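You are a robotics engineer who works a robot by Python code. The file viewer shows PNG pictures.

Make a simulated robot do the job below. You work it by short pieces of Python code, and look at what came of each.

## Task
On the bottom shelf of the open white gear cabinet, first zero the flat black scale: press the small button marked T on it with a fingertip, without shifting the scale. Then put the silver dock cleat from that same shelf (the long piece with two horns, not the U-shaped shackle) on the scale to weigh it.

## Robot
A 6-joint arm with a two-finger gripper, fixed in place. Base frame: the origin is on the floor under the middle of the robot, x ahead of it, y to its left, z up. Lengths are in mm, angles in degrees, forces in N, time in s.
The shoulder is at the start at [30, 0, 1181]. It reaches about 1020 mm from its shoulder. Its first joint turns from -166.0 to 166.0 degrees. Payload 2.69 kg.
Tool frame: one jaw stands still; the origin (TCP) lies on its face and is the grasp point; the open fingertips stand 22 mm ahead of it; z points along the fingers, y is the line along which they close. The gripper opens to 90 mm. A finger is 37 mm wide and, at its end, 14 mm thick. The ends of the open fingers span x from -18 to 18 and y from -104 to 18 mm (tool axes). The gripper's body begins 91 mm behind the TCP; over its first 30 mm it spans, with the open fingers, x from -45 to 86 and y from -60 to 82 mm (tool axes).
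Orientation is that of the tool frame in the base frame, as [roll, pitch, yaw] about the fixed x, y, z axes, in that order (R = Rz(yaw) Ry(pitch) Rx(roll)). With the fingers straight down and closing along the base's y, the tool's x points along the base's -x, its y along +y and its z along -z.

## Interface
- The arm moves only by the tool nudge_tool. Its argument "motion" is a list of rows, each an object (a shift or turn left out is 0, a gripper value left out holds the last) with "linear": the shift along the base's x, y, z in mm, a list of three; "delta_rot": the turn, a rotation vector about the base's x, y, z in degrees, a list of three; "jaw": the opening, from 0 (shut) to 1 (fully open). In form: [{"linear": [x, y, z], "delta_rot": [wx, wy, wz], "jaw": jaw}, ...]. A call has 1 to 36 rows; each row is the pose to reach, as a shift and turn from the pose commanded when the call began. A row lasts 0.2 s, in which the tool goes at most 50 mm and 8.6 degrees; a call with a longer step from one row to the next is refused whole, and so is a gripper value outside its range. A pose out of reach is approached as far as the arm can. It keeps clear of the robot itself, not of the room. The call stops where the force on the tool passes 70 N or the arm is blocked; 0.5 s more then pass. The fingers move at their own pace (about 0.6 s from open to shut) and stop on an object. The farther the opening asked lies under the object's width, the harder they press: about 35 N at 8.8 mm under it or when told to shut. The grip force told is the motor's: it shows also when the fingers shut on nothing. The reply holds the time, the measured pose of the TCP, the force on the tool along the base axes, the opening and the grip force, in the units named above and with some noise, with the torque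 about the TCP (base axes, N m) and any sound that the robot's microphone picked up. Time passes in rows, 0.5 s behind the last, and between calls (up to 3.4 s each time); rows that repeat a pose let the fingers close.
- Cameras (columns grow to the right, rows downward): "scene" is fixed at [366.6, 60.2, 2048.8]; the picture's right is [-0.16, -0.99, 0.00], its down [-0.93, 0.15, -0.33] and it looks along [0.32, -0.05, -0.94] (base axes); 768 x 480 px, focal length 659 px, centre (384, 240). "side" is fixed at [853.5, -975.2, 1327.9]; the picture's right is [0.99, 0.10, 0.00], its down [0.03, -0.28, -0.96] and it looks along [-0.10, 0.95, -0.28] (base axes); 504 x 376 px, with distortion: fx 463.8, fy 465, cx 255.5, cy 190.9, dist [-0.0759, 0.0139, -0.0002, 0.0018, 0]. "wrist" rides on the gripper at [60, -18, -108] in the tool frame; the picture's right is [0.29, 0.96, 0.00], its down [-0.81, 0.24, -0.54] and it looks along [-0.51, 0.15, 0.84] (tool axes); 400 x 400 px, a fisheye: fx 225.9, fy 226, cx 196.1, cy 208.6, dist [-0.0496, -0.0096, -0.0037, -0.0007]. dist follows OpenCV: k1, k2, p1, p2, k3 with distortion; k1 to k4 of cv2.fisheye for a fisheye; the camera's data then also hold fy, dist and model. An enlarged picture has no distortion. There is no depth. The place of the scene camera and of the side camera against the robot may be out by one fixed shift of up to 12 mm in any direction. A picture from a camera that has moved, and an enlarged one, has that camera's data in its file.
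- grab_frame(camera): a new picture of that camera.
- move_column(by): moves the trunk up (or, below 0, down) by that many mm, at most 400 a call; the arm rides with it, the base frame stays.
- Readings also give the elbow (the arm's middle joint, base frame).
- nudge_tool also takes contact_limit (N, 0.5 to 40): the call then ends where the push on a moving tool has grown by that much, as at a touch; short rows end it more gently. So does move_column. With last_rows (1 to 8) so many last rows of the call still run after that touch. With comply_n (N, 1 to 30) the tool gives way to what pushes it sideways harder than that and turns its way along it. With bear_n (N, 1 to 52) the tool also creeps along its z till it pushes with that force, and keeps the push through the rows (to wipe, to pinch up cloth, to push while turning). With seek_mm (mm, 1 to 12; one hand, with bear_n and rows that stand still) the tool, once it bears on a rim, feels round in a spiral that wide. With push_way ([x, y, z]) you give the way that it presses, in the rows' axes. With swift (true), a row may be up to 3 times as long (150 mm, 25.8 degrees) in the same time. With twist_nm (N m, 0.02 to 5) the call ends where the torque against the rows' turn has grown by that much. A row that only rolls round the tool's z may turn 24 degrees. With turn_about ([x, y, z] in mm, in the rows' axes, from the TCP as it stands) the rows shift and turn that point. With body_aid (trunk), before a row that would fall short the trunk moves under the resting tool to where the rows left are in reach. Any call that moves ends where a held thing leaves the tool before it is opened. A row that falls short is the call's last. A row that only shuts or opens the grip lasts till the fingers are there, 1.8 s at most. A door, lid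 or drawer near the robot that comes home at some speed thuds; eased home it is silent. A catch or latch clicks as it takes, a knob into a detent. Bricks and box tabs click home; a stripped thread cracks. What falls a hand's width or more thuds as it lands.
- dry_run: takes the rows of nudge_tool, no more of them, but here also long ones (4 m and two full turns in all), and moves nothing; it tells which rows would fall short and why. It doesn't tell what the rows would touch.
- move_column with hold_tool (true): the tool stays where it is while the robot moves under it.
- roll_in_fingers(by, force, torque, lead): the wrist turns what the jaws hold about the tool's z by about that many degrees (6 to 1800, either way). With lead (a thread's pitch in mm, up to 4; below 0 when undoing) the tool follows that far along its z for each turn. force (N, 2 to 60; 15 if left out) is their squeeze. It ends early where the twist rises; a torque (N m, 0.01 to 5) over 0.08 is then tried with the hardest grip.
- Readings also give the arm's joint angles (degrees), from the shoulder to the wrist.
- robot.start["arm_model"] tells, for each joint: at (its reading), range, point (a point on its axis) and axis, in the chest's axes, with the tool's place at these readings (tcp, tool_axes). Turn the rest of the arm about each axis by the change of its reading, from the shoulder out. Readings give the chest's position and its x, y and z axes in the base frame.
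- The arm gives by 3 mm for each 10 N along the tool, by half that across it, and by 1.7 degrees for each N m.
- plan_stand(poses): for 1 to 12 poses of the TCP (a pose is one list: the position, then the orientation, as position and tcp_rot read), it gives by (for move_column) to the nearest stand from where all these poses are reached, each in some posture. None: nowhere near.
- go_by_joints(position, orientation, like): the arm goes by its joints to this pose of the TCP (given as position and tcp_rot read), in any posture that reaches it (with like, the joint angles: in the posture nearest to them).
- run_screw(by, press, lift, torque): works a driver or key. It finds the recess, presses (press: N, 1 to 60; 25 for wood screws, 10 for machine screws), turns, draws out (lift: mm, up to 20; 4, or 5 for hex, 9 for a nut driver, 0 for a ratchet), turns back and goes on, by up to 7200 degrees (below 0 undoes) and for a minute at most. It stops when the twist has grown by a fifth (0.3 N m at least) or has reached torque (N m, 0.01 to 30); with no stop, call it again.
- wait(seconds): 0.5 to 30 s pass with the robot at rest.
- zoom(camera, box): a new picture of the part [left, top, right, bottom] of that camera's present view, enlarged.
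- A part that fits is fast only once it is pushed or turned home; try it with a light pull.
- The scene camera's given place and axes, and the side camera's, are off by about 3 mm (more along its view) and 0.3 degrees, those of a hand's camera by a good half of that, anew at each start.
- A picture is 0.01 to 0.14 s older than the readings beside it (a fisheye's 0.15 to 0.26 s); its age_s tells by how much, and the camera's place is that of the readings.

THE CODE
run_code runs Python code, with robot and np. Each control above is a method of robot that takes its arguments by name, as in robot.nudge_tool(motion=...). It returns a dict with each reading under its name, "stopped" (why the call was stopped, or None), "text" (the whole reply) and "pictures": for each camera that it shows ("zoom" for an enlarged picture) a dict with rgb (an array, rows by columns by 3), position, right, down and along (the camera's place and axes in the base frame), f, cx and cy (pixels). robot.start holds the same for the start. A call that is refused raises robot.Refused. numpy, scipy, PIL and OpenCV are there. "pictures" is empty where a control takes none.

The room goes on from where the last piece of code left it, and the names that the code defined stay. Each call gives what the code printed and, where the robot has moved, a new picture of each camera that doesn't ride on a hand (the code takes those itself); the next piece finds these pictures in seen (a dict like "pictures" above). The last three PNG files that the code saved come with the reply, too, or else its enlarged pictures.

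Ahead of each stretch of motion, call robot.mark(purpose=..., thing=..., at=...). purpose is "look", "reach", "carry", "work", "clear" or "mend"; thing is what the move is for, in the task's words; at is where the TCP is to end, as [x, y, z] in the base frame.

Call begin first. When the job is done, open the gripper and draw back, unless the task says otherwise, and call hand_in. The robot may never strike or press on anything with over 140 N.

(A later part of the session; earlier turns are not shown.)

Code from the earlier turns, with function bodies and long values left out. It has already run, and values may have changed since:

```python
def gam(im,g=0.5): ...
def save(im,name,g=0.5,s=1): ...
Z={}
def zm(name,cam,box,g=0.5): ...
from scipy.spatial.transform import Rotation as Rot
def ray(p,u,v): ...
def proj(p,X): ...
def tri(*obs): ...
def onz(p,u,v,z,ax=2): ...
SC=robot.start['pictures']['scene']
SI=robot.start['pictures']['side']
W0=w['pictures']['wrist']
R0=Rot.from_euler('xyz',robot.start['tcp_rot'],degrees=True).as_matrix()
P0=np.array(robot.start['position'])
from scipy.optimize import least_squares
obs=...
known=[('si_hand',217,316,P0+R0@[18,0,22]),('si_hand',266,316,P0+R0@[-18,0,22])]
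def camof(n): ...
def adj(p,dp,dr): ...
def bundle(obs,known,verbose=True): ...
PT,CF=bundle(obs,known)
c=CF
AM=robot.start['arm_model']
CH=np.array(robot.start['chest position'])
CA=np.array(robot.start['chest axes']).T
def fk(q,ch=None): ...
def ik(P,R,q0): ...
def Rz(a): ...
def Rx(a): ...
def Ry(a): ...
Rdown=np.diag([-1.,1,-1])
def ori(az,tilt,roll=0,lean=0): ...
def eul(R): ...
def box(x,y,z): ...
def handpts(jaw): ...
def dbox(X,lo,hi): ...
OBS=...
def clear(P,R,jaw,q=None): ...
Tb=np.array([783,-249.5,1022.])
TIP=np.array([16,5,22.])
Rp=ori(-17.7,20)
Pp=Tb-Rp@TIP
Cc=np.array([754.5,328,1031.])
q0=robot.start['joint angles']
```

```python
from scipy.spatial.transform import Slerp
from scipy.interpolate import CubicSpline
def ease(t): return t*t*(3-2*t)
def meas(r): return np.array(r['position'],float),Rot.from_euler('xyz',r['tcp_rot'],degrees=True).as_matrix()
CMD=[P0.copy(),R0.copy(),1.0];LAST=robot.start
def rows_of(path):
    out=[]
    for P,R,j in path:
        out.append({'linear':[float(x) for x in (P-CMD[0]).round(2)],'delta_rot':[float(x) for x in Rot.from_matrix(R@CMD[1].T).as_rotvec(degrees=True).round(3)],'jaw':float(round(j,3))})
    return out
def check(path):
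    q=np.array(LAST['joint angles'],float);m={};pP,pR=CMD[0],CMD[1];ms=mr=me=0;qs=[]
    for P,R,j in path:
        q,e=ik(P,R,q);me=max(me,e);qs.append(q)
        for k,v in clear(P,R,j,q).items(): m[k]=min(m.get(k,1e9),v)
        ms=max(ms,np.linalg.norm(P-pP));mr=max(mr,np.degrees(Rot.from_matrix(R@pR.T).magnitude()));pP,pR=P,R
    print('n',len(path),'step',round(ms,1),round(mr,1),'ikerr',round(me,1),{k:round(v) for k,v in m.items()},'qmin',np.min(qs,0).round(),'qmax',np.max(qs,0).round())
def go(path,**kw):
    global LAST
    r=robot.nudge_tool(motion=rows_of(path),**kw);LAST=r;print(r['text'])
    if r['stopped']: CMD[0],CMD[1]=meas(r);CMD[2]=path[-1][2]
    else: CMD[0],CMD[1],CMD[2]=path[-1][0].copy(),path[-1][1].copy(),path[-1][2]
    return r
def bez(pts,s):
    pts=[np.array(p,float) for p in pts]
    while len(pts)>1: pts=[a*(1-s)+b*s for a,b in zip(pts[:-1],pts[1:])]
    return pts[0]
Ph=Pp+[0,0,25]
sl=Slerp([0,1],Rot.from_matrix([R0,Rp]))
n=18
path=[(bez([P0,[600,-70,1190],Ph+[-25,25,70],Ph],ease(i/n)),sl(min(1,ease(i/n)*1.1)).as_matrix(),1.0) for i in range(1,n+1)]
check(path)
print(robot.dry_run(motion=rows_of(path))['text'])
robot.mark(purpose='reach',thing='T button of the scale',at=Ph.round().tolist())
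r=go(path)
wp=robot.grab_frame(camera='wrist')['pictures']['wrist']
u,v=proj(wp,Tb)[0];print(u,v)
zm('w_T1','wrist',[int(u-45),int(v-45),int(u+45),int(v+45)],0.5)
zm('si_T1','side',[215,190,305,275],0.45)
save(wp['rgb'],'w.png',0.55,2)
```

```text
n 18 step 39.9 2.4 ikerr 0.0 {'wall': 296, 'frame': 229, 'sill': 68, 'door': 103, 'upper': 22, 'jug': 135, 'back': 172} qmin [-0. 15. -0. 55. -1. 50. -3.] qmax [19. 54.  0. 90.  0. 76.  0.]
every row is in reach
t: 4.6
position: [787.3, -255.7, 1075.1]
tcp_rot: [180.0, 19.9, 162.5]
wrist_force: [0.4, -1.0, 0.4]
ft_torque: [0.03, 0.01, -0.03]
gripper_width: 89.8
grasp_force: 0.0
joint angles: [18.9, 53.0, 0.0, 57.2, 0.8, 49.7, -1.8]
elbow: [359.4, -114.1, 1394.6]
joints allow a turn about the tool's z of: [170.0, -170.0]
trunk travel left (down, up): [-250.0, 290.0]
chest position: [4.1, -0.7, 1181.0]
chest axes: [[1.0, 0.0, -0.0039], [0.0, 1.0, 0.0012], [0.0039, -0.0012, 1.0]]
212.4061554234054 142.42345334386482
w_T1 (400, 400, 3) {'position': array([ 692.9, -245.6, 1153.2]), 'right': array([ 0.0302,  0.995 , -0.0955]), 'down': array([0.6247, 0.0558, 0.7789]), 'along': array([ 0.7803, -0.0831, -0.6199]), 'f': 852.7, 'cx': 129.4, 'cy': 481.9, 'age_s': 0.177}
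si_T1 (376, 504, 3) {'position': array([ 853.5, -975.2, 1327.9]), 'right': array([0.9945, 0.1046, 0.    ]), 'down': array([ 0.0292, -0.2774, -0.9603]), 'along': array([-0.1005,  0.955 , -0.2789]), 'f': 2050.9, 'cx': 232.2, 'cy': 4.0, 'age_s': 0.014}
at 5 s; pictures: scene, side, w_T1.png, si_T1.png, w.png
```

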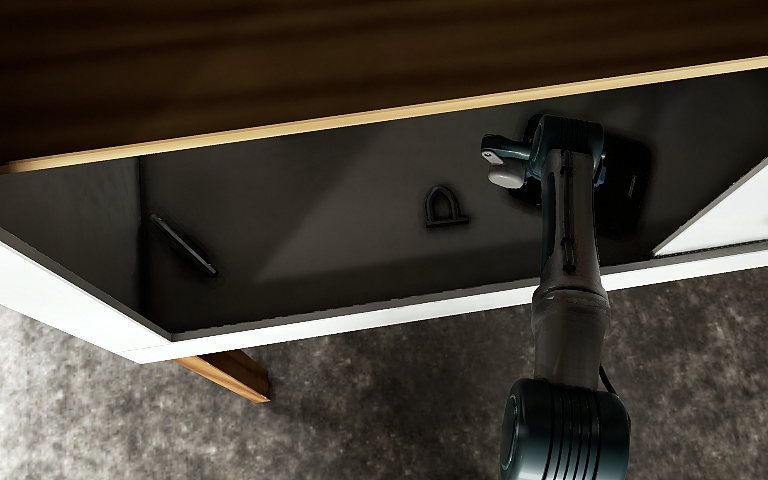

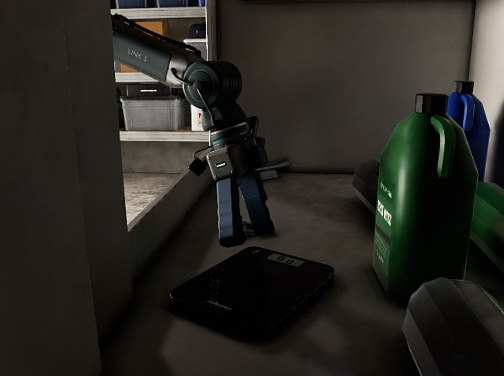

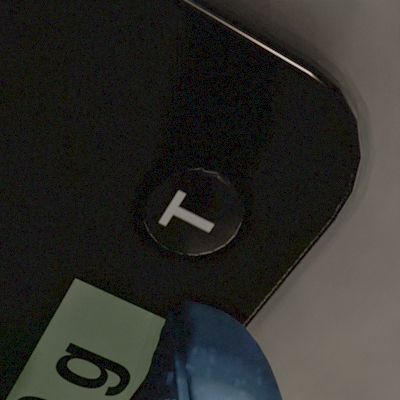

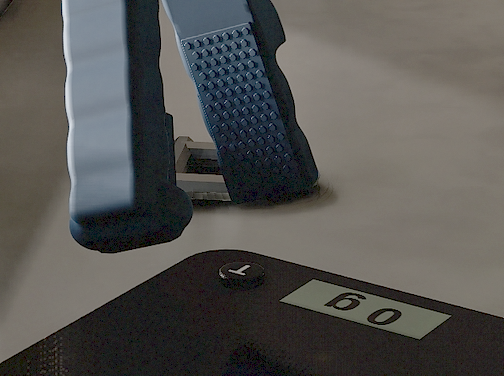

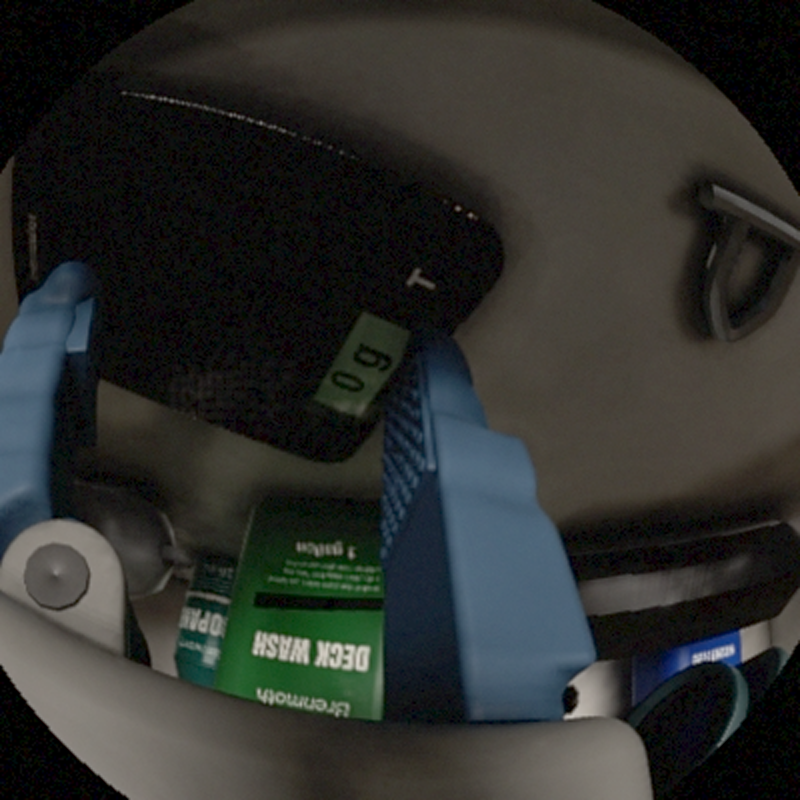

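```python
P1,R1=meas(LAST);print(CMD[0],P1)
obs['T']+= [('w_T1',193,212),('si_T1',241,270)]
obs['d4']+=[('si_T1',311,279)];obs['d3']+=[('si_T1',279,301),('w_T1',77,279)];obs['d1']+=[('si_T1',451,315)];obs['d2']+=[('si_T1',419,340)]
obs['tipc']=[('si_T1',238,205),('w_T1',182,302)]
PT,CF=bundle(obs,known)
print('tip in tool',R1.T@(PT['tipc']-P1))
print('button dia',np.linalg.norm(onz(CF('w_T1'),143,212,1022)-onz(CF('w_T1'),243,212,1022)))
for t in ([16,0,22],[16,5,22],[16,14,22],[-16,0,22]): print(t,proj(CF('w_T1'),P1+R1@t).round(),proj(CF('si_T1'),P1+R1@t).round())
```

```text
[ 788.63493096 -256.5467899  1073.14555995] [ 787.3 -255.7 1075.1]
cost 10.870847923202334 [-1.48 -3.09  3.89 -0.69 -0.28 -1.24  0.18  0.08  0.02  0.42 -0.29  1.95
  0.4   0.04 -0.19  0.86 -0.21  0.13  0.28  0.02  0.19]
T [ 781.2 -248.6 1019.7] [1.5 1.5 1.5]
d1 [ 862.2 -278.3 1017.8] [1.7 1.7 1.7]
d2 [ 851.  -299.9 1017.3] [1.7 1.7 1.7]
d3 [ 798.3 -271.2 1017.5] [1.6 1.5 1.5]
d4 [ 808.9 -250.1 1017.6] [1.6 1.6 1.5]
logo [ 747.  -430.1 1016.4] [1.7 1.7 1.8]
hn [ 694.8  279.7 1037.6] [1.6 2.7 2.2]
hf [ 812.3  376.  1036.5] [2.  3.3 2.5]
sillF [ 585.7  339.1 1091.9] [1.6 3.3 2.7]
sillI [ 597.3  337.8 1094.1] [1.6 3.2 2.7]
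tipc [ 780.  -249.1 1046.2] [1.5 1.5 1.4]
tip in tool [18.25773359  4.05874764 24.14796172]
button dia 17.407182425654078
[16, 0, 22] [[154. 314.]] [[236. 203.]]
[16, 5, 22] [[184. 322.]] [[241. 199.]]
[16, 14, 22] [[238. 337.]] [[250. 191.]]
[-16, 0, 22] [[ 99. 480.]] [[310. 187.]]
at 5 s; pictures: none, as the robot has not moved
```

```python
Pst=CMD[0].copy()
dz=[4,9,14,18,21,23]+list(np.arange(23.8,32.3,0.8))
path=[(Pst+[1.0*min(1,d/20),0.3*min(1,d/20),-d],Rp,1.0) for d in dz]
path+=[(Pst+[1,0.3,0.0],Rp,1.0)]
print(len(path))
robot.mark(purpose='work',thing='press the T button of the scale',at=(Pst+[1,0.3,-28]).round().tolist())
r=go(path,contact_limit=5,last_rows=1)
print(r['stopped'])
zm('si_T2','side',[160,225,345,355],0.45)
wp=robot.grab_frame(camera='wrist')['pictures']['wrist'];save(wp['rgb'],'w.png',0.55,2)
```

```text
18
t: 9.7
position: [787.8, -255.6, 1074.6]
tcp_rot: [180.0, 19.9, 162.5]
wrist_force: [-1.0, 0.2, 0.0]
ft_torque: [0.0, 0.06, 0.0]
gripper_width: 89.8
grasp_force: 0.0
joint angles: [18.9, 53.1, 0.0, 57.1, 0.8, 49.7, -1.8]
elbow: [359.4, -113.6, 1391.2]
joints allow a turn about the tool's z of: [170.0, -170.0]
trunk travel left (down, up): [-250.0, 290.0]
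chest position: [4.1, -0.7, 1181.0]
chest axes: [[1.0, 0.0, -0.0039], [0.0, 1.0, 0.0012], [0.0039, -0.0012, 1.0]]
heard: click
None
si_T2 (376, 504, 3) {'position': array([ 853.5, -975.2, 1327.9]), 'right': array([0.9945, 0.1046, 0.    ]), 'down': array([ 0.0292, -0.2774, -0.9603]), 'along': array([-0.1005,  0.955 , -0.2789]), 'f': 1248.1, 'cx': 260.7, 'cy': -80.9, 'age_s': 0.017}
at 10 s; pictures: scene, side, si_T2.png, w.png
```

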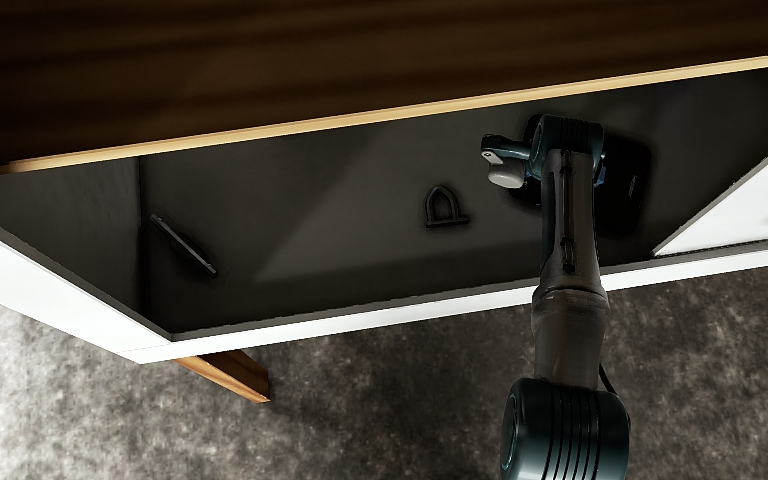

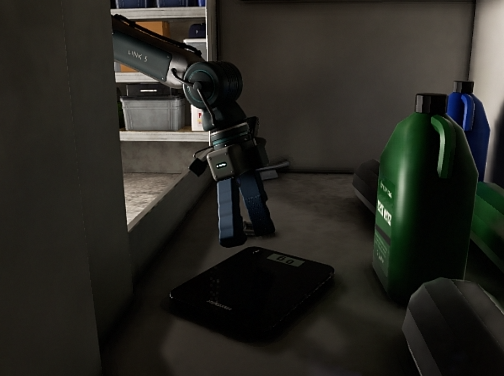

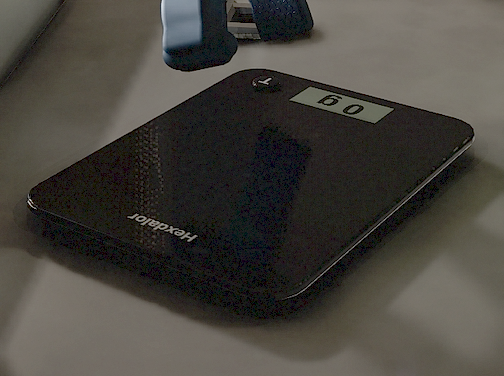

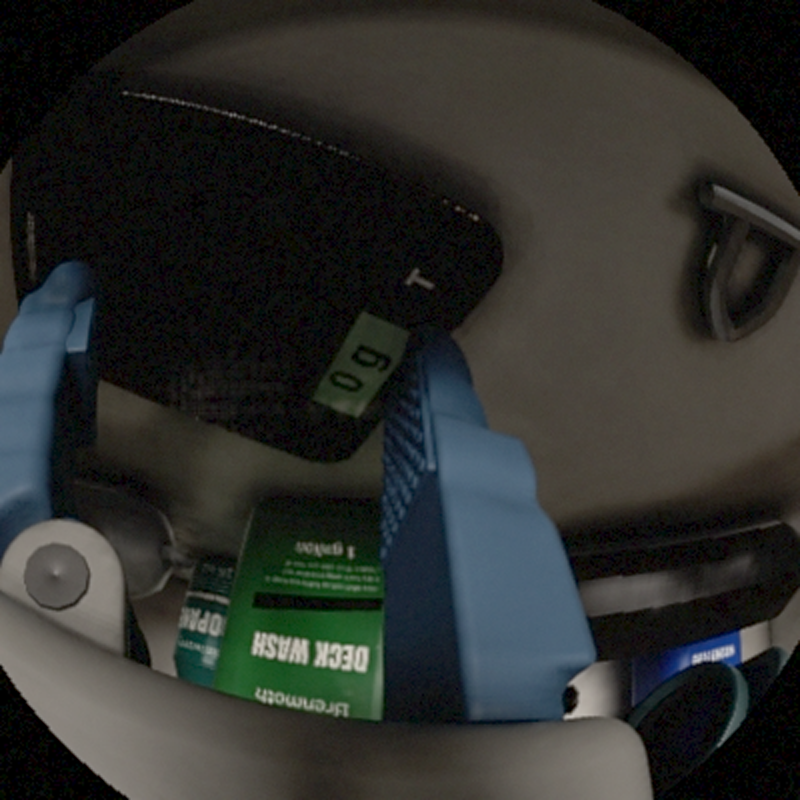

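```python
obs['hm']=[('sc_cleat',378,244),('si_cleat',246,175)]
PT,CF=bundle(obs,known,False)
print(PT['hn'],PT['hm'],PT['hf'])
b=PT['hf']-PT['hn'];az=np.degrees(np.arctan2(b[1],b[0]));print(az,np.linalg.norm(b))
Cc=(PT['hf']+PT['hn'])/2;Cc[2]=PT['hm'][2];print(Cc)
def handpts(jaw):
    o=90*jaw
    ring=[[45*np.cos(a),45*np.sin(a),z] for a in np.arange(0,6.28,.52) for z in (-150,-200,-240,-280)]
    return np.array(box((-18,18),(0,18),(22,))+box((-20,20),(0,35),(-40,-91))+box((-18,18),(-o,-o-16),(22-18*jaw**2,))+box((-20,20),(-o*.6-35,),(-40,))
      +box((-30,28),(-62,),(-89,-140))+box((50,86),(-40,6),(-102,-136))+box((-38,10),(108,),(-92,-150))+box((58,),(35,88),(-95,-150))+ring,float)
TILT=18
Rg=ori(az,TILT,180);bh=np.array([np.cos(np.radians(az)),np.sin(np.radians(az)),0])
Pg=Cc-4*bh+7*Rg[:,1]+[0,0,14]
Phc=Pg+4*Rg[:,1]-55*Rg[:,2]
print(Pg,Phc)
n=28;S=CMD[0].copy();path=[]
for i in range(1,n+1):
    t=i/n;s=ease(t);k=ease(min(1,t/0.9))
    path.append((bez([S,S+[-25,40,75],Phc+[-5,-110,55],Phc],s),ori(-17.7+(az+17.7)*s,20+(TILT-20)*s,180*k),1-0.55*ease(min(1,max(0,(t-.2)/.6)))))
check(path)
print(robot.dry_run(motion=rows_of(path))['text'])
```

```text
[ 694.69428937  279.66597737 1037.6172814 ] [ 753.70014052  328.16816507 1032.59331195] [ 812.22439334  375.96524786 1036.51296093]
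39.32976256700001 151.94766981257365
[ 753.45934136  327.81561262 1032.59331195]
[ 754.80177632  319.86590392 1046.59331195] [ 744.19036336  306.00012912 1098.90142035]
n 28 step 39.4 7.9 ikerr 0.0 {'wall': 36, 'frame': 50, 'sill': 76, 'door': 106, 'upper': 69, 'jug': 115, 'back': 168} qmin [-22.  39.  -0.  55.   1.  49.  -1.] qmax [ 19.  54.   0.  74.   7.  54. 160.]
every row is in reach
at 10 s; pictures: scene, side
```

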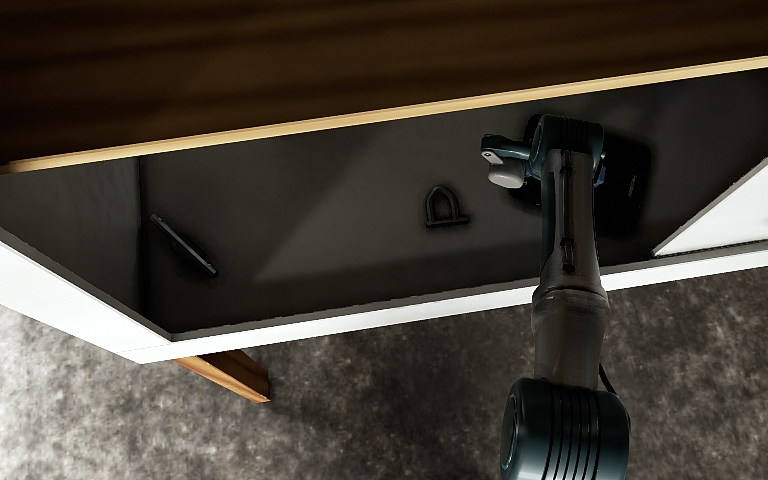

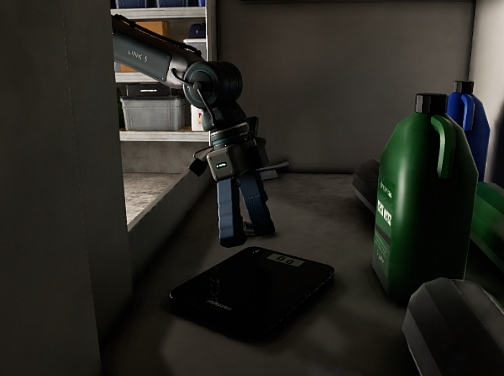

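```python
robot.mark(purpose='reach',thing='silver dock cleat',at=Pg.round().tolist())
r=go(path)
wp=robot.grab_frame(camera='wrist')['pictures']['wrist']
u,v=proj(wp,Cc)[0];print(u,v,proj(wp,[PT['hn'],PT['hf']]))
zm('w_C1','wrist',[int(u-110),max(0,int(v-130)),int(u+110),max(0,int(v-130))+220],0.45)
zm('si_C1','side',[215,110,315,190],0.45)
save(wp['rgb'],'w.png',0.5,2);Z['w_Cfull']=wp
```

```text
t: 16.4
position: [742.2, 305.0, 1099.7]
tcp_rot: [179.9, -17.7, 39.2]
wrist_force: [0.1, 0.8, -0.6]
ft_torque: [0.02, 0.0, 0.03]
gripper_width: 40.3
grasp_force: 0.0
joint angles: [-21.6, 49.3, 0.0, 59.9, 6.5, 53.7, 159.2]
elbow: [339.3, 125.9, 1416.6]
joints allow a turn about the tool's z of: [10.0, -330.0]
trunk travel left (down, up): [-250.0, 290.0]
chest position: [4.7, 1.3, 1181.4]
chest axes: [[1.0, 0.0, -0.0038], [0.0, 1.0, -0.0013], [0.0038, 0.0013, 1.0]]
183.7382083268657 153.3946770876849 [[161.17029263 239.19785983]
 [209.21497095  70.76979626]]
w_C1 (400, 400, 3) {'position': array([ 750.6,  335.1, 1220. ]), 'right': array([ 0.8189, -0.567 ,  0.0889]), 'down': array([-0.5683, -0.7792,  0.2643]), 'along': array([-0.0806, -0.267 , -0.9603]), 'f': 235.1, 'cx': 235.0, 'cy': 356.4, 'age_s': 0.184}
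si_C1 (376, 504, 3) {'position': array([ 853.5, -975.2, 1327.9]), 'right': array([0.9945, 0.1046, 0.    ]), 'down': array([ 0.0292, -0.2774, -0.9603]), 'along': array([-0.1005,  0.955 , -0.2789]), 'f': 2181.2, 'cx': 207.5, 'cy': 380.7, 'age_s': 0.022}
at 16 s; pictures: scene, side, w_C1.png, si_C1.png, w.png
```

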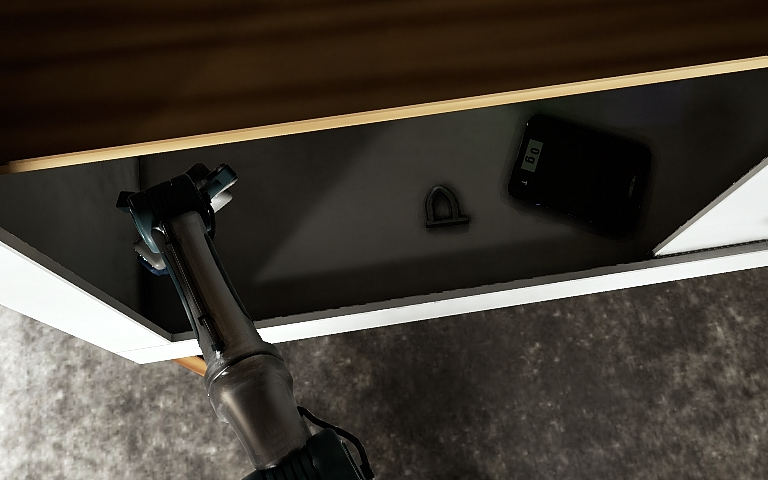

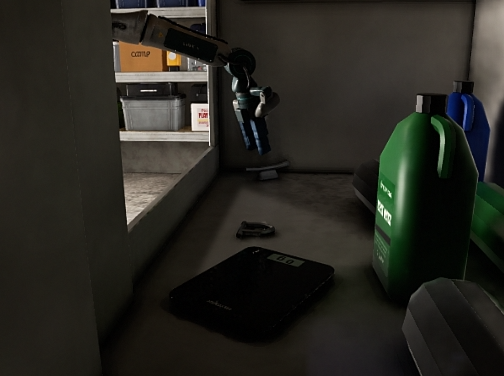

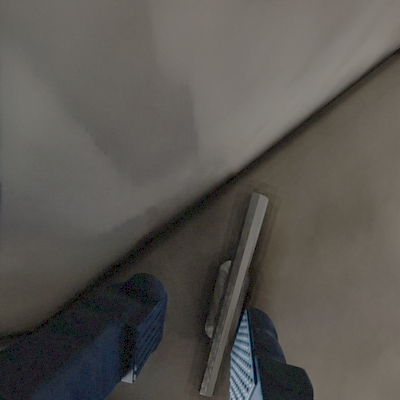

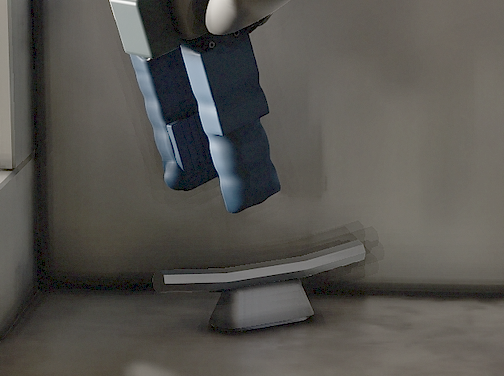

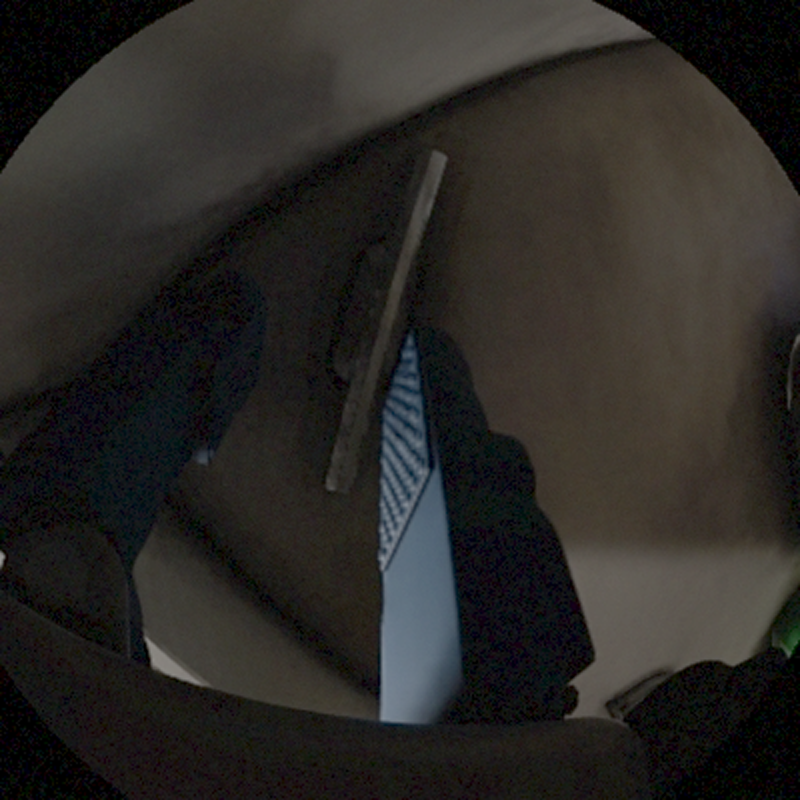

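```python
zm('w_C2','wrist',[140,100,240,200],0.4)
P2,R2=meas(LAST);print(P2,CMD[0])
obs['hn']+=[('w_C1',206,395)];obs['hf']+=[('w_C1',260,196)]
PT,CF=bundle(obs,known)
for k in ('hn','hm','hf'): print(k,R2.T@(PT[k]-P2))
for t in ([17,3,24],[-17,3,24],[17,10,24],[-17,10,24]): print(t,proj(CF('si_C1'),P2+R2@t).round(),proj(CF('w_C1'),P2+R2@t).round())
print(proj(CF('si_C1'),[PT['hn'],PT['hm'],PT['hf']]).round())
print('wall',onz(CF('w_C1'),399,47,1000),onz(CF('w_C1'),100,273,1000))
print('base',[R2.T@(onz(CF('w_C1'),u,v,1001)-P2) for u,v in [(220,268),(205,330),(229,261),(209,337)]])
```

```text
w_C2 (400, 400, 3) {'position': array([ 750.6,  335.1, 1220. ]), 'right': array([ 0.8189, -0.567 ,  0.0889]), 'down': array([-0.5683, -0.7792,  0.2643]), 'along': array([-0.0806, -0.267 , -0.9603]), 'f': 790.1, 'cx': 225.1, 'cy': 429.6, 'age_s': 0.184}
[ 742.2  305.  1099.7] [ 744.19036336  306.00012912 1098.90142035]
cost 15.020466702252714 [-0.71 -4.66  0.93  0.13 -0.84 -2.53  0.08  0.04 -0.05 -0.26 -0.01  2.7
  0.52  0.08 -0.21 -1.99  0.08  0.65  0.29 -0.09  0.25]
T [ 781.5 -251.7 1020.2] [1.1 0.7 1.5]
d1 [ 862.2 -281.6 1018.2] [1.3 1.  1.6]
d2 [ 851.1 -303.  1017.7] [1.3 1.1 1.6]
d3 [ 798.6 -274.3 1018. ] [1.2 0.8 1.5]
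d4 [ 809.1 -253.3 1018.1] [1.2 0.9 1.5]
logo [ 747.5 -432.8 1016.6] [1.5 1.2 1.8]
hn [ 695.5  274.2 1039.2] [0.6 0.9 1.7]
hf [ 812.5  369.7 1038.2] [0.9 1.2 2.1]
sillF [ 587.   333.3 1093.4] [1.  1.8 2.5]
sillI [ 598.5  332.  1095.5] [1.  1.8 2.5]
tipc [ 780.4 -252.2 1046.5] [1.2 0.7 1.4]
hm [ 754.3  322.3 1034.3] [0.8 1.1 2. ]
hn [-71.35672761  -5.72495534  40.73626069]
hm [-0.54427474 -5.92871511 68.50190435]
hf [72.1634993  -5.83111909 87.52882563]
[17, 3, 24] [[276. 197.]] [[251. 306.]]
[-17, 3, 24] [[231. 220.]] [[235. 355.]]
[17, 10, 24] [[283. 199.]] [[263. 310.]]
[-17, 10, 24] [[238. 222.]] [[245. 357.]]
[[158. 280.]
 [263. 272.]
 [361. 251.]]
wall [ 968.5  400.2 1000. ] [ 680.4  403.8 1000. ]
base [array([ 14.55066099, -19.7234172 , 108.213932  ]), array([-38.88408284, -19.11361044,  91.16176829]), array([ 21.90602868, -13.68862511, 110.57186555]), array([-44.0779564 , -14.00816529,  89.51309996])]
at 16 s; pictures: w_C2.png
```

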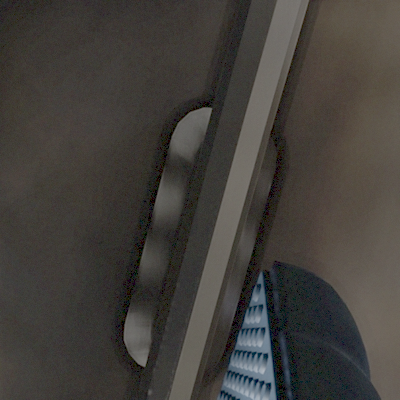

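```python
c=CF('w_C2')
def intool(p,u,v,z,P,R):
    o,d=ray(p,u,v);o=R.T@(o-P);d=R.T@d;return (o+d*(z-o[2])/d[2]).round(1)
print('pad',[intool(c,u,v,18,P2,R2) for u,v in [(262,270),(219,398)]],'bar',[intool(c,u,v,z,P2,R2) for u,v,z in [(213,110,75),(280,110,75),(150,380,62),(208,380,62)]])
Cc=(PT['hf']+PT['hn'])/2;Cc[2]=PT['hm'][2]
off=(CMD[0]-P2)*0.8
Pg=Cc-Rg@np.array([0,-7.5,12.5])+off
S=CMD[0].copy();yh=Rg[:,1]
n=10;path=[]
for i in range(1,n+1):
    t=i/n;s=ease(t)
    base=S+(Pg-S)*s
    side=4.5*np.sin(np.pi*min(1,t)**1.4)
    path.append((base+side*yh,Rg,0.45))
path+= [(Pg,Rg,0.0),(Pg,Rg,0.0)]
print(Pg,[ (Rg.T@(Cc+off-p[0])).round(1).tolist() for p in path])
check(path)
```

```text
pad [array([16.8, -0.4, 18. ]), array([-8.6, -0.3, 18. ])] bar [array([ 28.4, -12.9,  75. ]), array([32.6,  0.9, 75. ]), array([-32.7, -10.9,  62. ]), array([-28.7,   2.5,  62. ])]
[ 757.38701629  314.50992979 1045.51498123] [[-1.6, -6.3, 66.5], [-1.5, -7.4, 62.3], [-1.3, -8.6, 56.1], [-1.1, -9.8, 48.5], [-0.8, -10.8, 40.3], [-0.6, -11.4, 32.1], [-0.4, -11.4, 24.5], [-0.2, -10.7, 18.3], [-0.0, -9.3, 14.1], [-0.0, -7.5, 12.5], [-0.0, -7.5, 12.5], [-0.0, -7.5, 12.5]]
n 12 step 8.3 0.0 ikerr 0.0 {'wall': 28, 'frame': 48, 'sill': 78, 'door': 521, 'upper': 106, 'jug': 379, 'back': 158} qmin [-22.  51.  -0.  55.   7.  51. 159.] qmax [-21.  56.   0.  58.   7.  54. 159.]
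at 16 s; pictures: none, as the robot has not moved
```

```python
path=[(P+0.4*yh,R,j) for P,R,j in path]
robot.mark(purpose='reach',thing='silver dock cleat',at=Pg.round().tolist())
r=go(path)
wp=robot.grab_frame(camera='wrist')['pictures']['wrist'];save(wp['rgb'],'w.png',0.5,2)
zm('w_G','wrist',[130,110,270,250],0.4)
zm('si_G','side',[225,125,305,195],0.45)
```

```text
t: 19.6
position: [755.7, 314.7, 1048.2]
tcp_rot: [179.7, -17.7, 39.3]
wrist_force: [0.7, -1.2, 1.8]
mean force: [1.0, -1.06, 1.51]
ft_torque: [-0.04, -0.04, 0.03]
gripper_width: 11.6
grasp_force: 35.0
joint angles: [-21.9, 54.9, 0.0, 57.3, 6.5, 50.8, 159.1]
elbow: [357.1, 133.2, 1384.4]
joints allow a turn about the tool's z of: [10.0, -330.0]
trunk travel left (down, up): [-250.0, 290.0]
chest position: [4.8, 1.3, 1181.4]
chest axes: [[1.0, -0.0001, -0.0039], [0.0001, 1.0, -0.0013], [0.0039, 0.0013, 1.0]]
w_G (400, 400, 3) {'position': array([ 764.1,  344.1, 1166.7]), 'right': array([ 0.8193, -0.5659,  0.0919]), 'down': array([-0.5678, -0.7787,  0.2669]), 'along': array([-0.0794, -0.2709, -0.9594]), 'f': 571.4, 'cx': 187.8, 'cy': 285.9, 'age_s': 0.187}
si_G (376, 504, 3) {'position': array([ 853.5, -975.2, 1327.9]), 'right': array([0.9945, 0.1046, 0.    ]), 'down': array([ 0.0292, -0.2774, -0.9603]), 'along': array([-0.1005,  0.955 , -0.2789]), 'f': 2495.9, 'cx': 200.8, 'cy': 354.4, 'age_s': 0.024}
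at 20 s; pictures: scene, side, w.png, w_G.png, si_G.png
```

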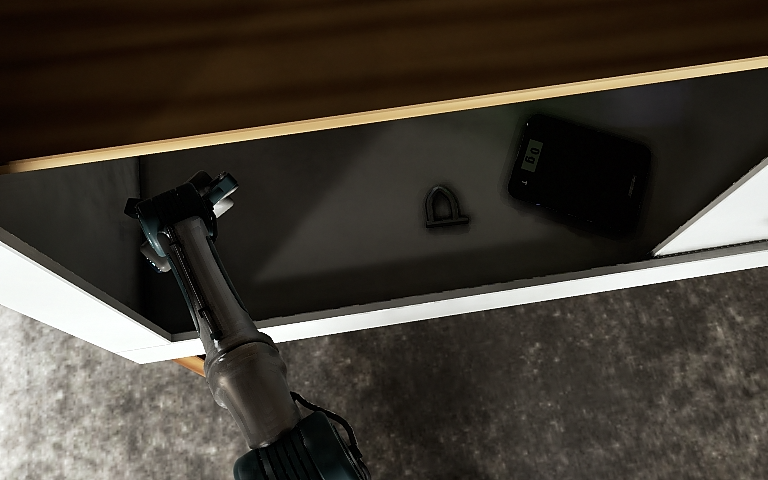

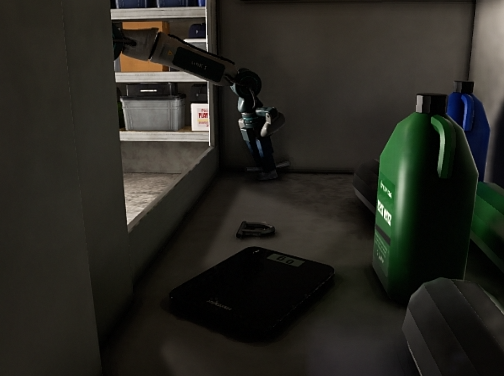

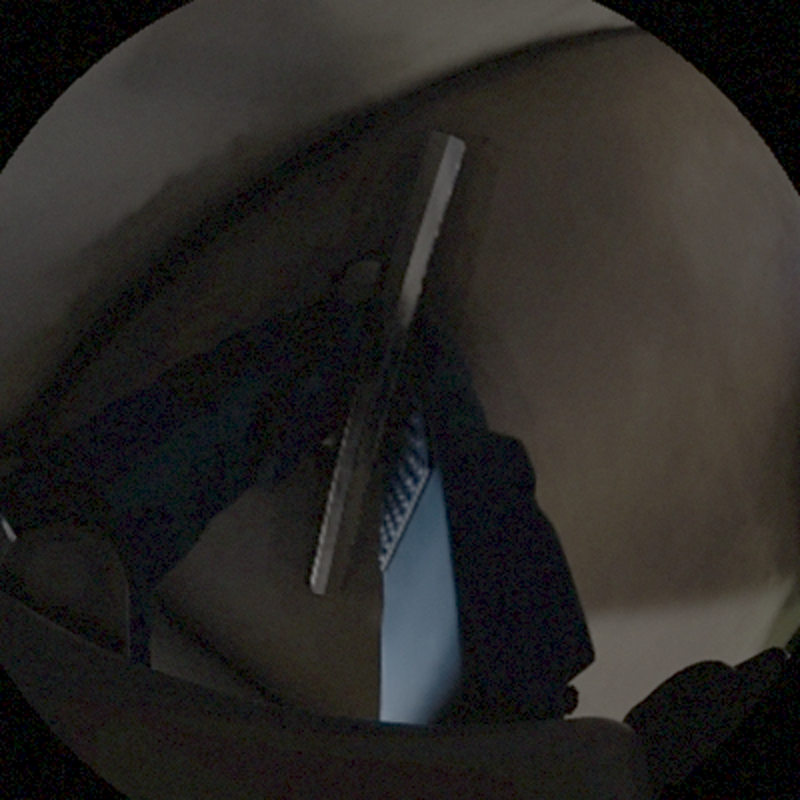

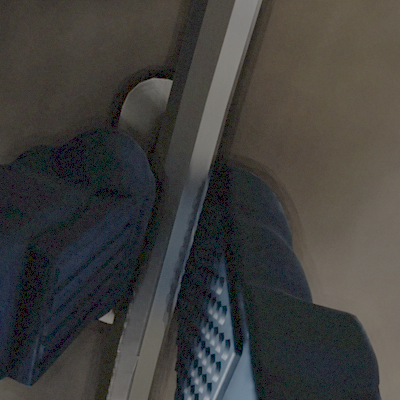

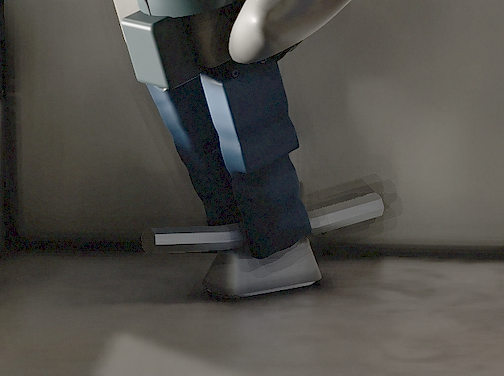

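```python
P3,R3=meas(LAST)
zs=1017.5
cs=np.array([onz(CF('sc_scale'),*pt,zs) for pt in [(232,36),(620,150),(550,432),(143,305)]]);print(cs)
Sc=cs.mean(0);la=(cs[1]+cs[2]-cs[0]-cs[3]);la/=np.linalg.norm(la);print(Sc,la)
print('floor',onz(CF('si_cleat'),208,252,304,1),onz(CF('si_cleat'),305,238,331,1))
cin=R3.T@(Cc-P3);print(cin)
AZP=-12
Rpl=ori(AZP,TILT,180)
Ct=Sc+8*la;Ct[2]=Cc[2]+16.5
Ppl=Ct-Rpl@cin;print(Ppl)
Phs=Ppl+[0,0,22]
S=CMD[0].copy();n=30;path=[]
for i in range(1,n+1):
    t=i/n;s=ease(t)
    k=ease(min(1,max(0,(s-0.08)/0.88)))
    path.append((bez([S,S+[-8,-8,95],S+[0,-170,75],Phs+[-10,170,35],Phs+[0,5,45],Phs],s),ori(az+(AZP-az)*k,TILT,180),0.0))
check(path)
print(np.array([p[0] for p in path]).round())
print(robot.dry_run(motion=rows_of(path+[(Ppl-[0,0,5],Rpl,0)]))['text'])
```

```text
[[ 915.1 -298.7 1017.5]
 [ 813.1 -490.3 1017.5]
 [ 661.9 -407.3 1017.5]
 [ 765.1 -214.9 1017.5]]
[ 788.8 -352.8 1017.5] [-0.47130335 -0.88197118  0.        ]
floor [ 737.9  304.  1001.9] [ 780.6  331.  1002.8]
[-1.08799704 -6.75044772 14.2443972 ]
[ 780.33263943 -365.75866204 1064.64907485]
n 30 step 52.3 4.4 ikerr 0.0 {'wall': 28, 'frame': 48, 'sill': 79, 'door': 18, 'upper': 77, 'jug': 122, 'back': 159} qmin [-22.  42.  -0.  30.   5.  51. 156.] qmax [ 27.  66.   0.  70.   8.  67. 164.]
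[[ 758.  314. 1047.]
 [ 757.  313. 1051.]
 [ 757.  312. 1058.]
 [ 756.  309. 1066.]
 [ 756.  303. 1075.]
 [ 755.  293. 1084.]
 [ 755.  279. 1092.]
 [ 755.  260. 1100.]
 [ 755.  235. 1107.]
 [ 756.  204. 1112.]
 [ 757.  167. 1116.]
 [ 759.  124. 1119.]
 [ 760.   76. 1121.]
 [ 762.   26. 1122.]
 [ 765.  -26. 1122.]
 [ 767.  -78. 1122.]
 [ 769. -129. 1122.]
 [ 771. -176. 1121.]
 [ 773. -219. 1120.]
 [ 775. -257. 1118.]
 [ 776. -288. 1115.]
 [ 778. -313. 1112.]
 [ 779. -332. 1109.]
 [ 779. -346. 1105.]
 [ 780. -355. 1101.]
 [ 780. -361. 1096.]
 [ 780. -364. 1093.]
 [ 780. -365. 1089.]
 [ 780. -366. 1087.]
 [ 780. -366. 1087.]]
every row is in reach
at 20 s; pictures: scene, side
```

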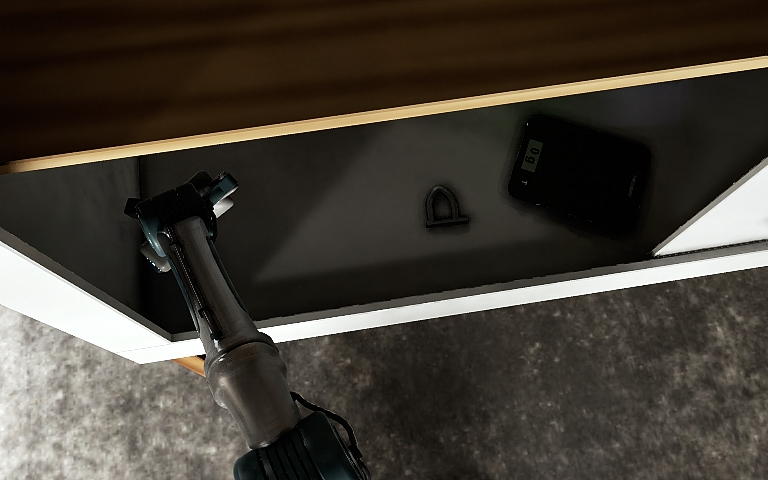

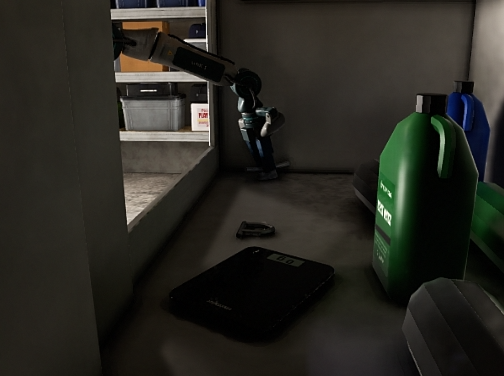

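```python
print(onz(CF('si_door'),191,264,1002),onz(CF('si_door'),146,335,1002))
print([onz(CF('sc_right'),u,v,1093) for u,v in [(556,397),(549,390)]])
for x in (600,606,612): print(x,[onz(CF('sc_right'),u,v,x,0) for u,v in [(556,397),(767,224)]])
for y in (-400,-405): print(y,[onz(CF('si_door'),u,v,y,1) for u,v in [(170,30),(183,170),(191,264)]])
Ct=Sc+4*la;Ct[2]=Cc[2]+16
Ppl=Ct-Rpl@cin;Phs=Ppl+[0,0,20]
S=CMD[0].copy();n=36;path=[]
for i in range(1,n+1):
    t=i/n;s=ease(t)
    k=ease(min(1,max(0,(s-0.08)/0.88)))
    path.append((bez([S,S+[-8,-8,105],S+[0,-170,75],Phs+[-10,170,35],Phs+[0,5,45],Phs],s),ori(az+(AZP-az)*k,TILT,180),0.0))
check(path)
q,e=ik(Ppl,Rpl,[26,60,0,40,8,60,164]);print(q.round(),fk(q)[2].round())
```

```text
[ 614.1 -397.1 1002. ] [ 619.9 -526.  1002. ]
[array([ 603.8, -396.3, 1093. ]), array([ 610.6, -392.4, 1093. ])]
600 [array([ 600. , -389.1, 1108.3]), array([ 600. , -384.5, 1427.9])]
606 [array([ 606. , -400.5, 1084.2]), array([ 606. , -395.7, 1412. ])]
612 [array([ 612. , -411.8, 1060.1]), array([ 612. , -407. , 1396.1])]
-400 [array([ 613. , -400. , 1257.3]), array([ 614.8, -400. , 1112.2]), array([ 615.2, -400. , 1003.6])]
-405 [array([ 615.1, -405. , 1258. ]), array([ 616.8, -405. , 1114.1]), array([ 617.3, -405. , 1006.4])]
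n 36 step 43.4 3.6 ikerr 0.0 {'wall': 28, 'frame': 48, 'sill': 78, 'door': 22, 'upper': 76, 'jug': 120, 'back': 159} qmin [-22.  42.  -0.  30.   5.  51. 156.] qmax [ 27.  66.   0.  70.   8.  67. 164.]
[ 27.  66.   0.  33.   5.  64. 163.] [[ 3.100e+01 -1.000e+00  1.009e+03]
 [ 3.100e+01 -1.000e+00  1.182e+03]
 [ 1.300e+02 -5.100e+01  1.231e+03]
 [ 3.750e+02 -1.760e+02  1.310e+03]
 [ 4.860e+02 -2.330e+02  1.331e+03]
 [ 7.100e+02 -3.470e+02  1.291e+03]
 [ 7.310e+02 -3.520e+02  1.224e+03]]
at 20 s; pictures: none, as the robot has not moved
```

```python
robot.mark(purpose='carry',thing='silver dock cleat onto the scale',at=Ppl.round().tolist())
r=go(path)
wp=robot.grab_frame(camera='wrist')['pictures']['wrist'];save(wp['rgb'],'w.png',0.5,2)
zm('si_P','side',[160,200,345,345],0.45)
```

```text
t: 28.0
position: [780.4, -360.8, 1085.0]
tcp_rot: [179.9, -17.8, -11.9]
wrist_force: [-0.5, 0.2, -2.2]
ft_torque: [-0.01, 0.0, -0.01]
gripper_width: 11.6
grasp_force: 35.3
joint angles: [27.0, 63.4, 0.0, 34.5, 4.9, 64.7, 163.6]
elbow: [369.0, -174.8, 1329.5]
joints allow a turn about the tool's z of: [0.0, -330.0]
trunk travel left (down, up): [-250.0, 290.0]
chest position: [4.5, -2.4, 1179.7]
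chest axes: [[1.0, 0.0, -0.0042], [0.0, 1.0, 0.0018], [0.0042, -0.0018, 1.0]]
si_P (376, 504, 3) {'position': array([ 853.5, -975.2, 1327.9]), 'right': array([0.9945, 0.1046, 0.    ]), 'down': array([ 0.0292, -0.2774, -0.9603]), 'along': array([-0.1005,  0.955 , -0.2789]), 'f': 1190.9, 'cx': 260.3, 'cy': -23.4, 'age_s': 0.015}
at 28 s; pictures: scene, side, w.png, si_P.png
```

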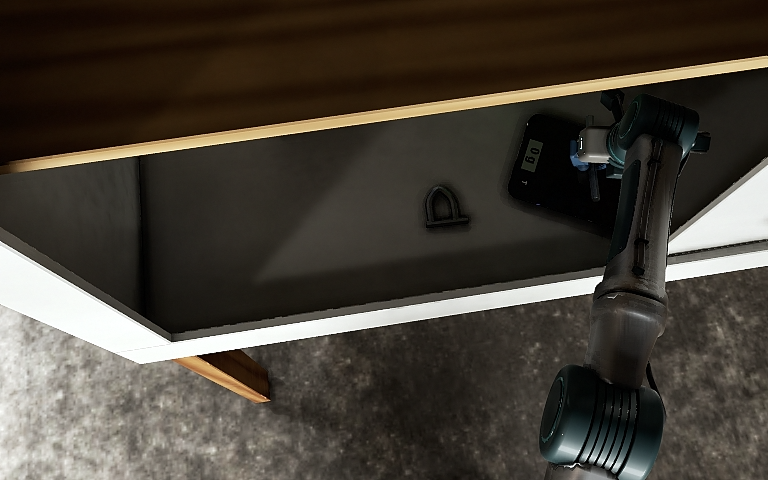

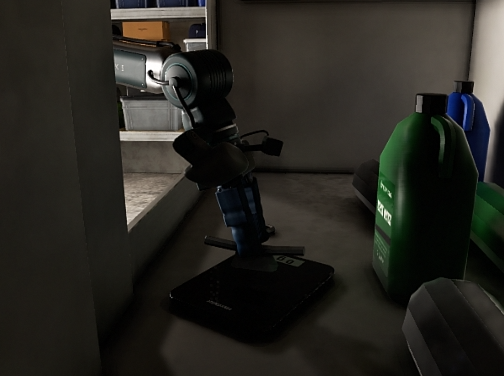

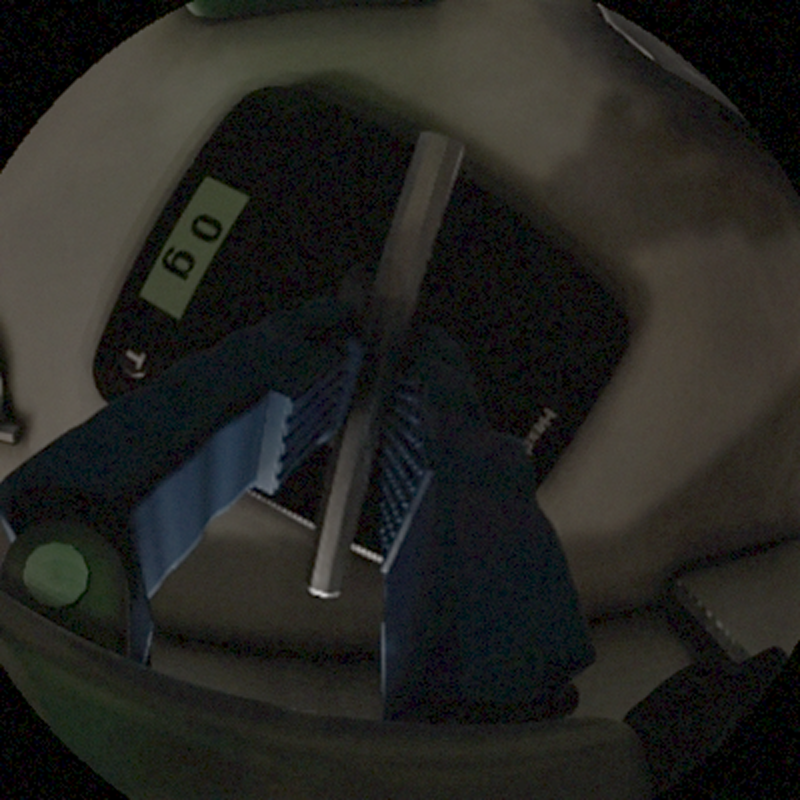

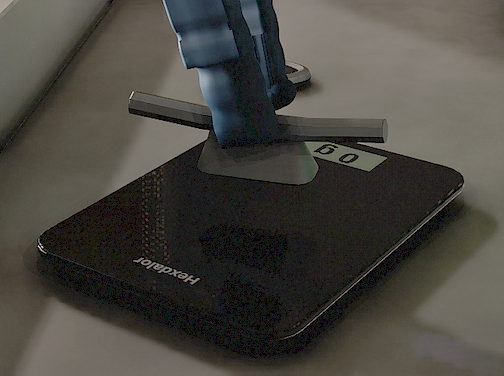

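```python
S=CMD[0].copy()
dz=[3,7,11,14.5,17,18.5]+list(np.arange(19.3,27,0.7))
path=[(S+[0,0,-d],Rpl,0.0) for d in dz]
r=go(path,contact_limit=2.5)
print(r['stopped'])
zm('si_P2','side',[160,200,345,345],0.45)
```

```text
t: 30.9
position: [780.4, -360.9, 1065.0]
tcp_rot: [179.9, -17.8, -11.9]
wrist_force: [0.7, 0.3, -0.2]
ft_torque: [0.01, 0.0, 0.01]
gripper_width: 11.6
grasp_force: 34.8
joint angles: [27.1, 63.8, 0.0, 36.7, 5.1, 62.1, 163.2]
elbow: [371.1, -172.9, 1327.9]
joints allow a turn about the tool's z of: [10.0, -330.0]
trunk travel left (down, up): [-250.0, 290.0]
chest position: [4.5, -2.5, 1179.7]
chest axes: [[1.0, 0.0, -0.0041], [0.0, 1.0, 0.0019], [0.0041, -0.0019, 1.0]]
stopped in row 12: the force on the tool changed by as much as was asked; the commanded pose now lies on the row's line, as far along as the tool got
stopped in row 12: the force on the tool changed by as much as was asked; the commanded pose now lies on the row's line, as far along as the tool got
si_P2 (376, 504, 3) {'position': array([ 853.5, -975.2, 1327.9]), 'right': array([0.9945, 0.1046, 0.    ]), 'down': array([ 0.0292, -0.2774, -0.9603]), 'along': array([-0.1005,  0.955 , -0.2789]), 'f': 1190.9, 'cx': 260.3, 'cy': -23.4, 'age_s': 0.041}
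at 31 s; pictures: scene, side, si_P2.png
```

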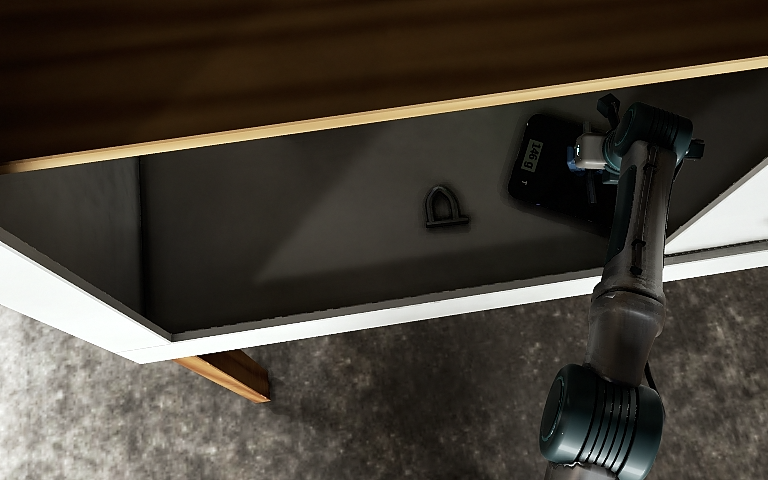

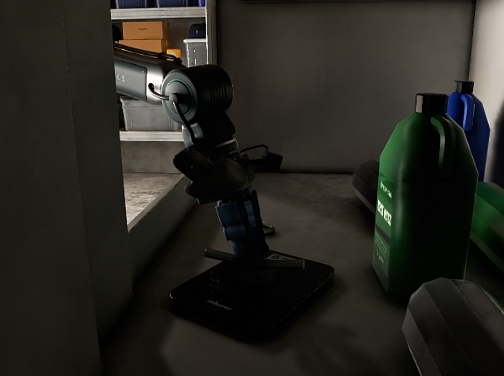

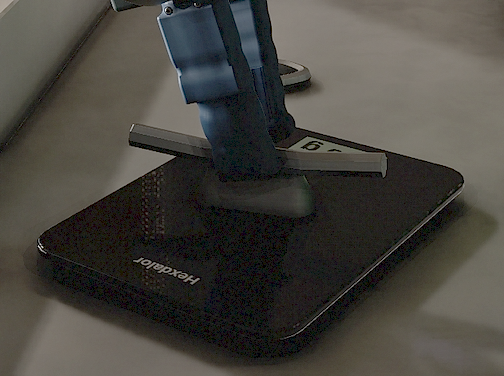

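```python
S=CMD[0].copy();Rr=CMD[1].copy();yh=Rr[:,1]
path=[(S,Rr,0.42),(S+2*yh,Rr,0.42),(S+3.5*yh+[0,0,3],Rr,0.42)]
A=path[-1][0];E=np.array([560,-170,1215.])
n=18
for i in range(1,n+1):
    t=i/n;s=ease(t)
    path.append((bez([A,A+[-12,0,90],A+[-25,40,125],E+[120,-40,0],E],s),Rr,0.42+0.58*ease(min(1,max(0,(t-.3)/.5)))))
check(path)
print(np.array([Rr.T@(p[0]-S) for p in path[:10]]).round(1))
d=robot.dry_run(motion=rows_of(path))['text'];print(d)
```

```text
n 21 step 32.8 0 ikerr 0.0 {'wall': 468, 'frame': 401, 'sill': 94, 'door': 1, 'upper': 19, 'jug': 122, 'back': 240} qmin [ 19.  13.  -0.  33.   3.  47. 163.] qmax [ 27.  66.   0. 103.   5.  67. 172.]
[[  0.    0.    0. ]
 [ -0.    2.   -0. ]
 [  0.9   3.5  -2.9]
 [  1.5   3.6  -6. ]
 [  3.    3.6 -14.8]
 [  4.8   3.  -27.8]
 [  6.3   1.  -43.7]
 [  6.5  -3.2 -61.2]
 [  4.4 -10.2 -79.3]
 [ -1.  -20.5 -97.4]]
every row is in reach
at 31 s; pictures: scene, side
```

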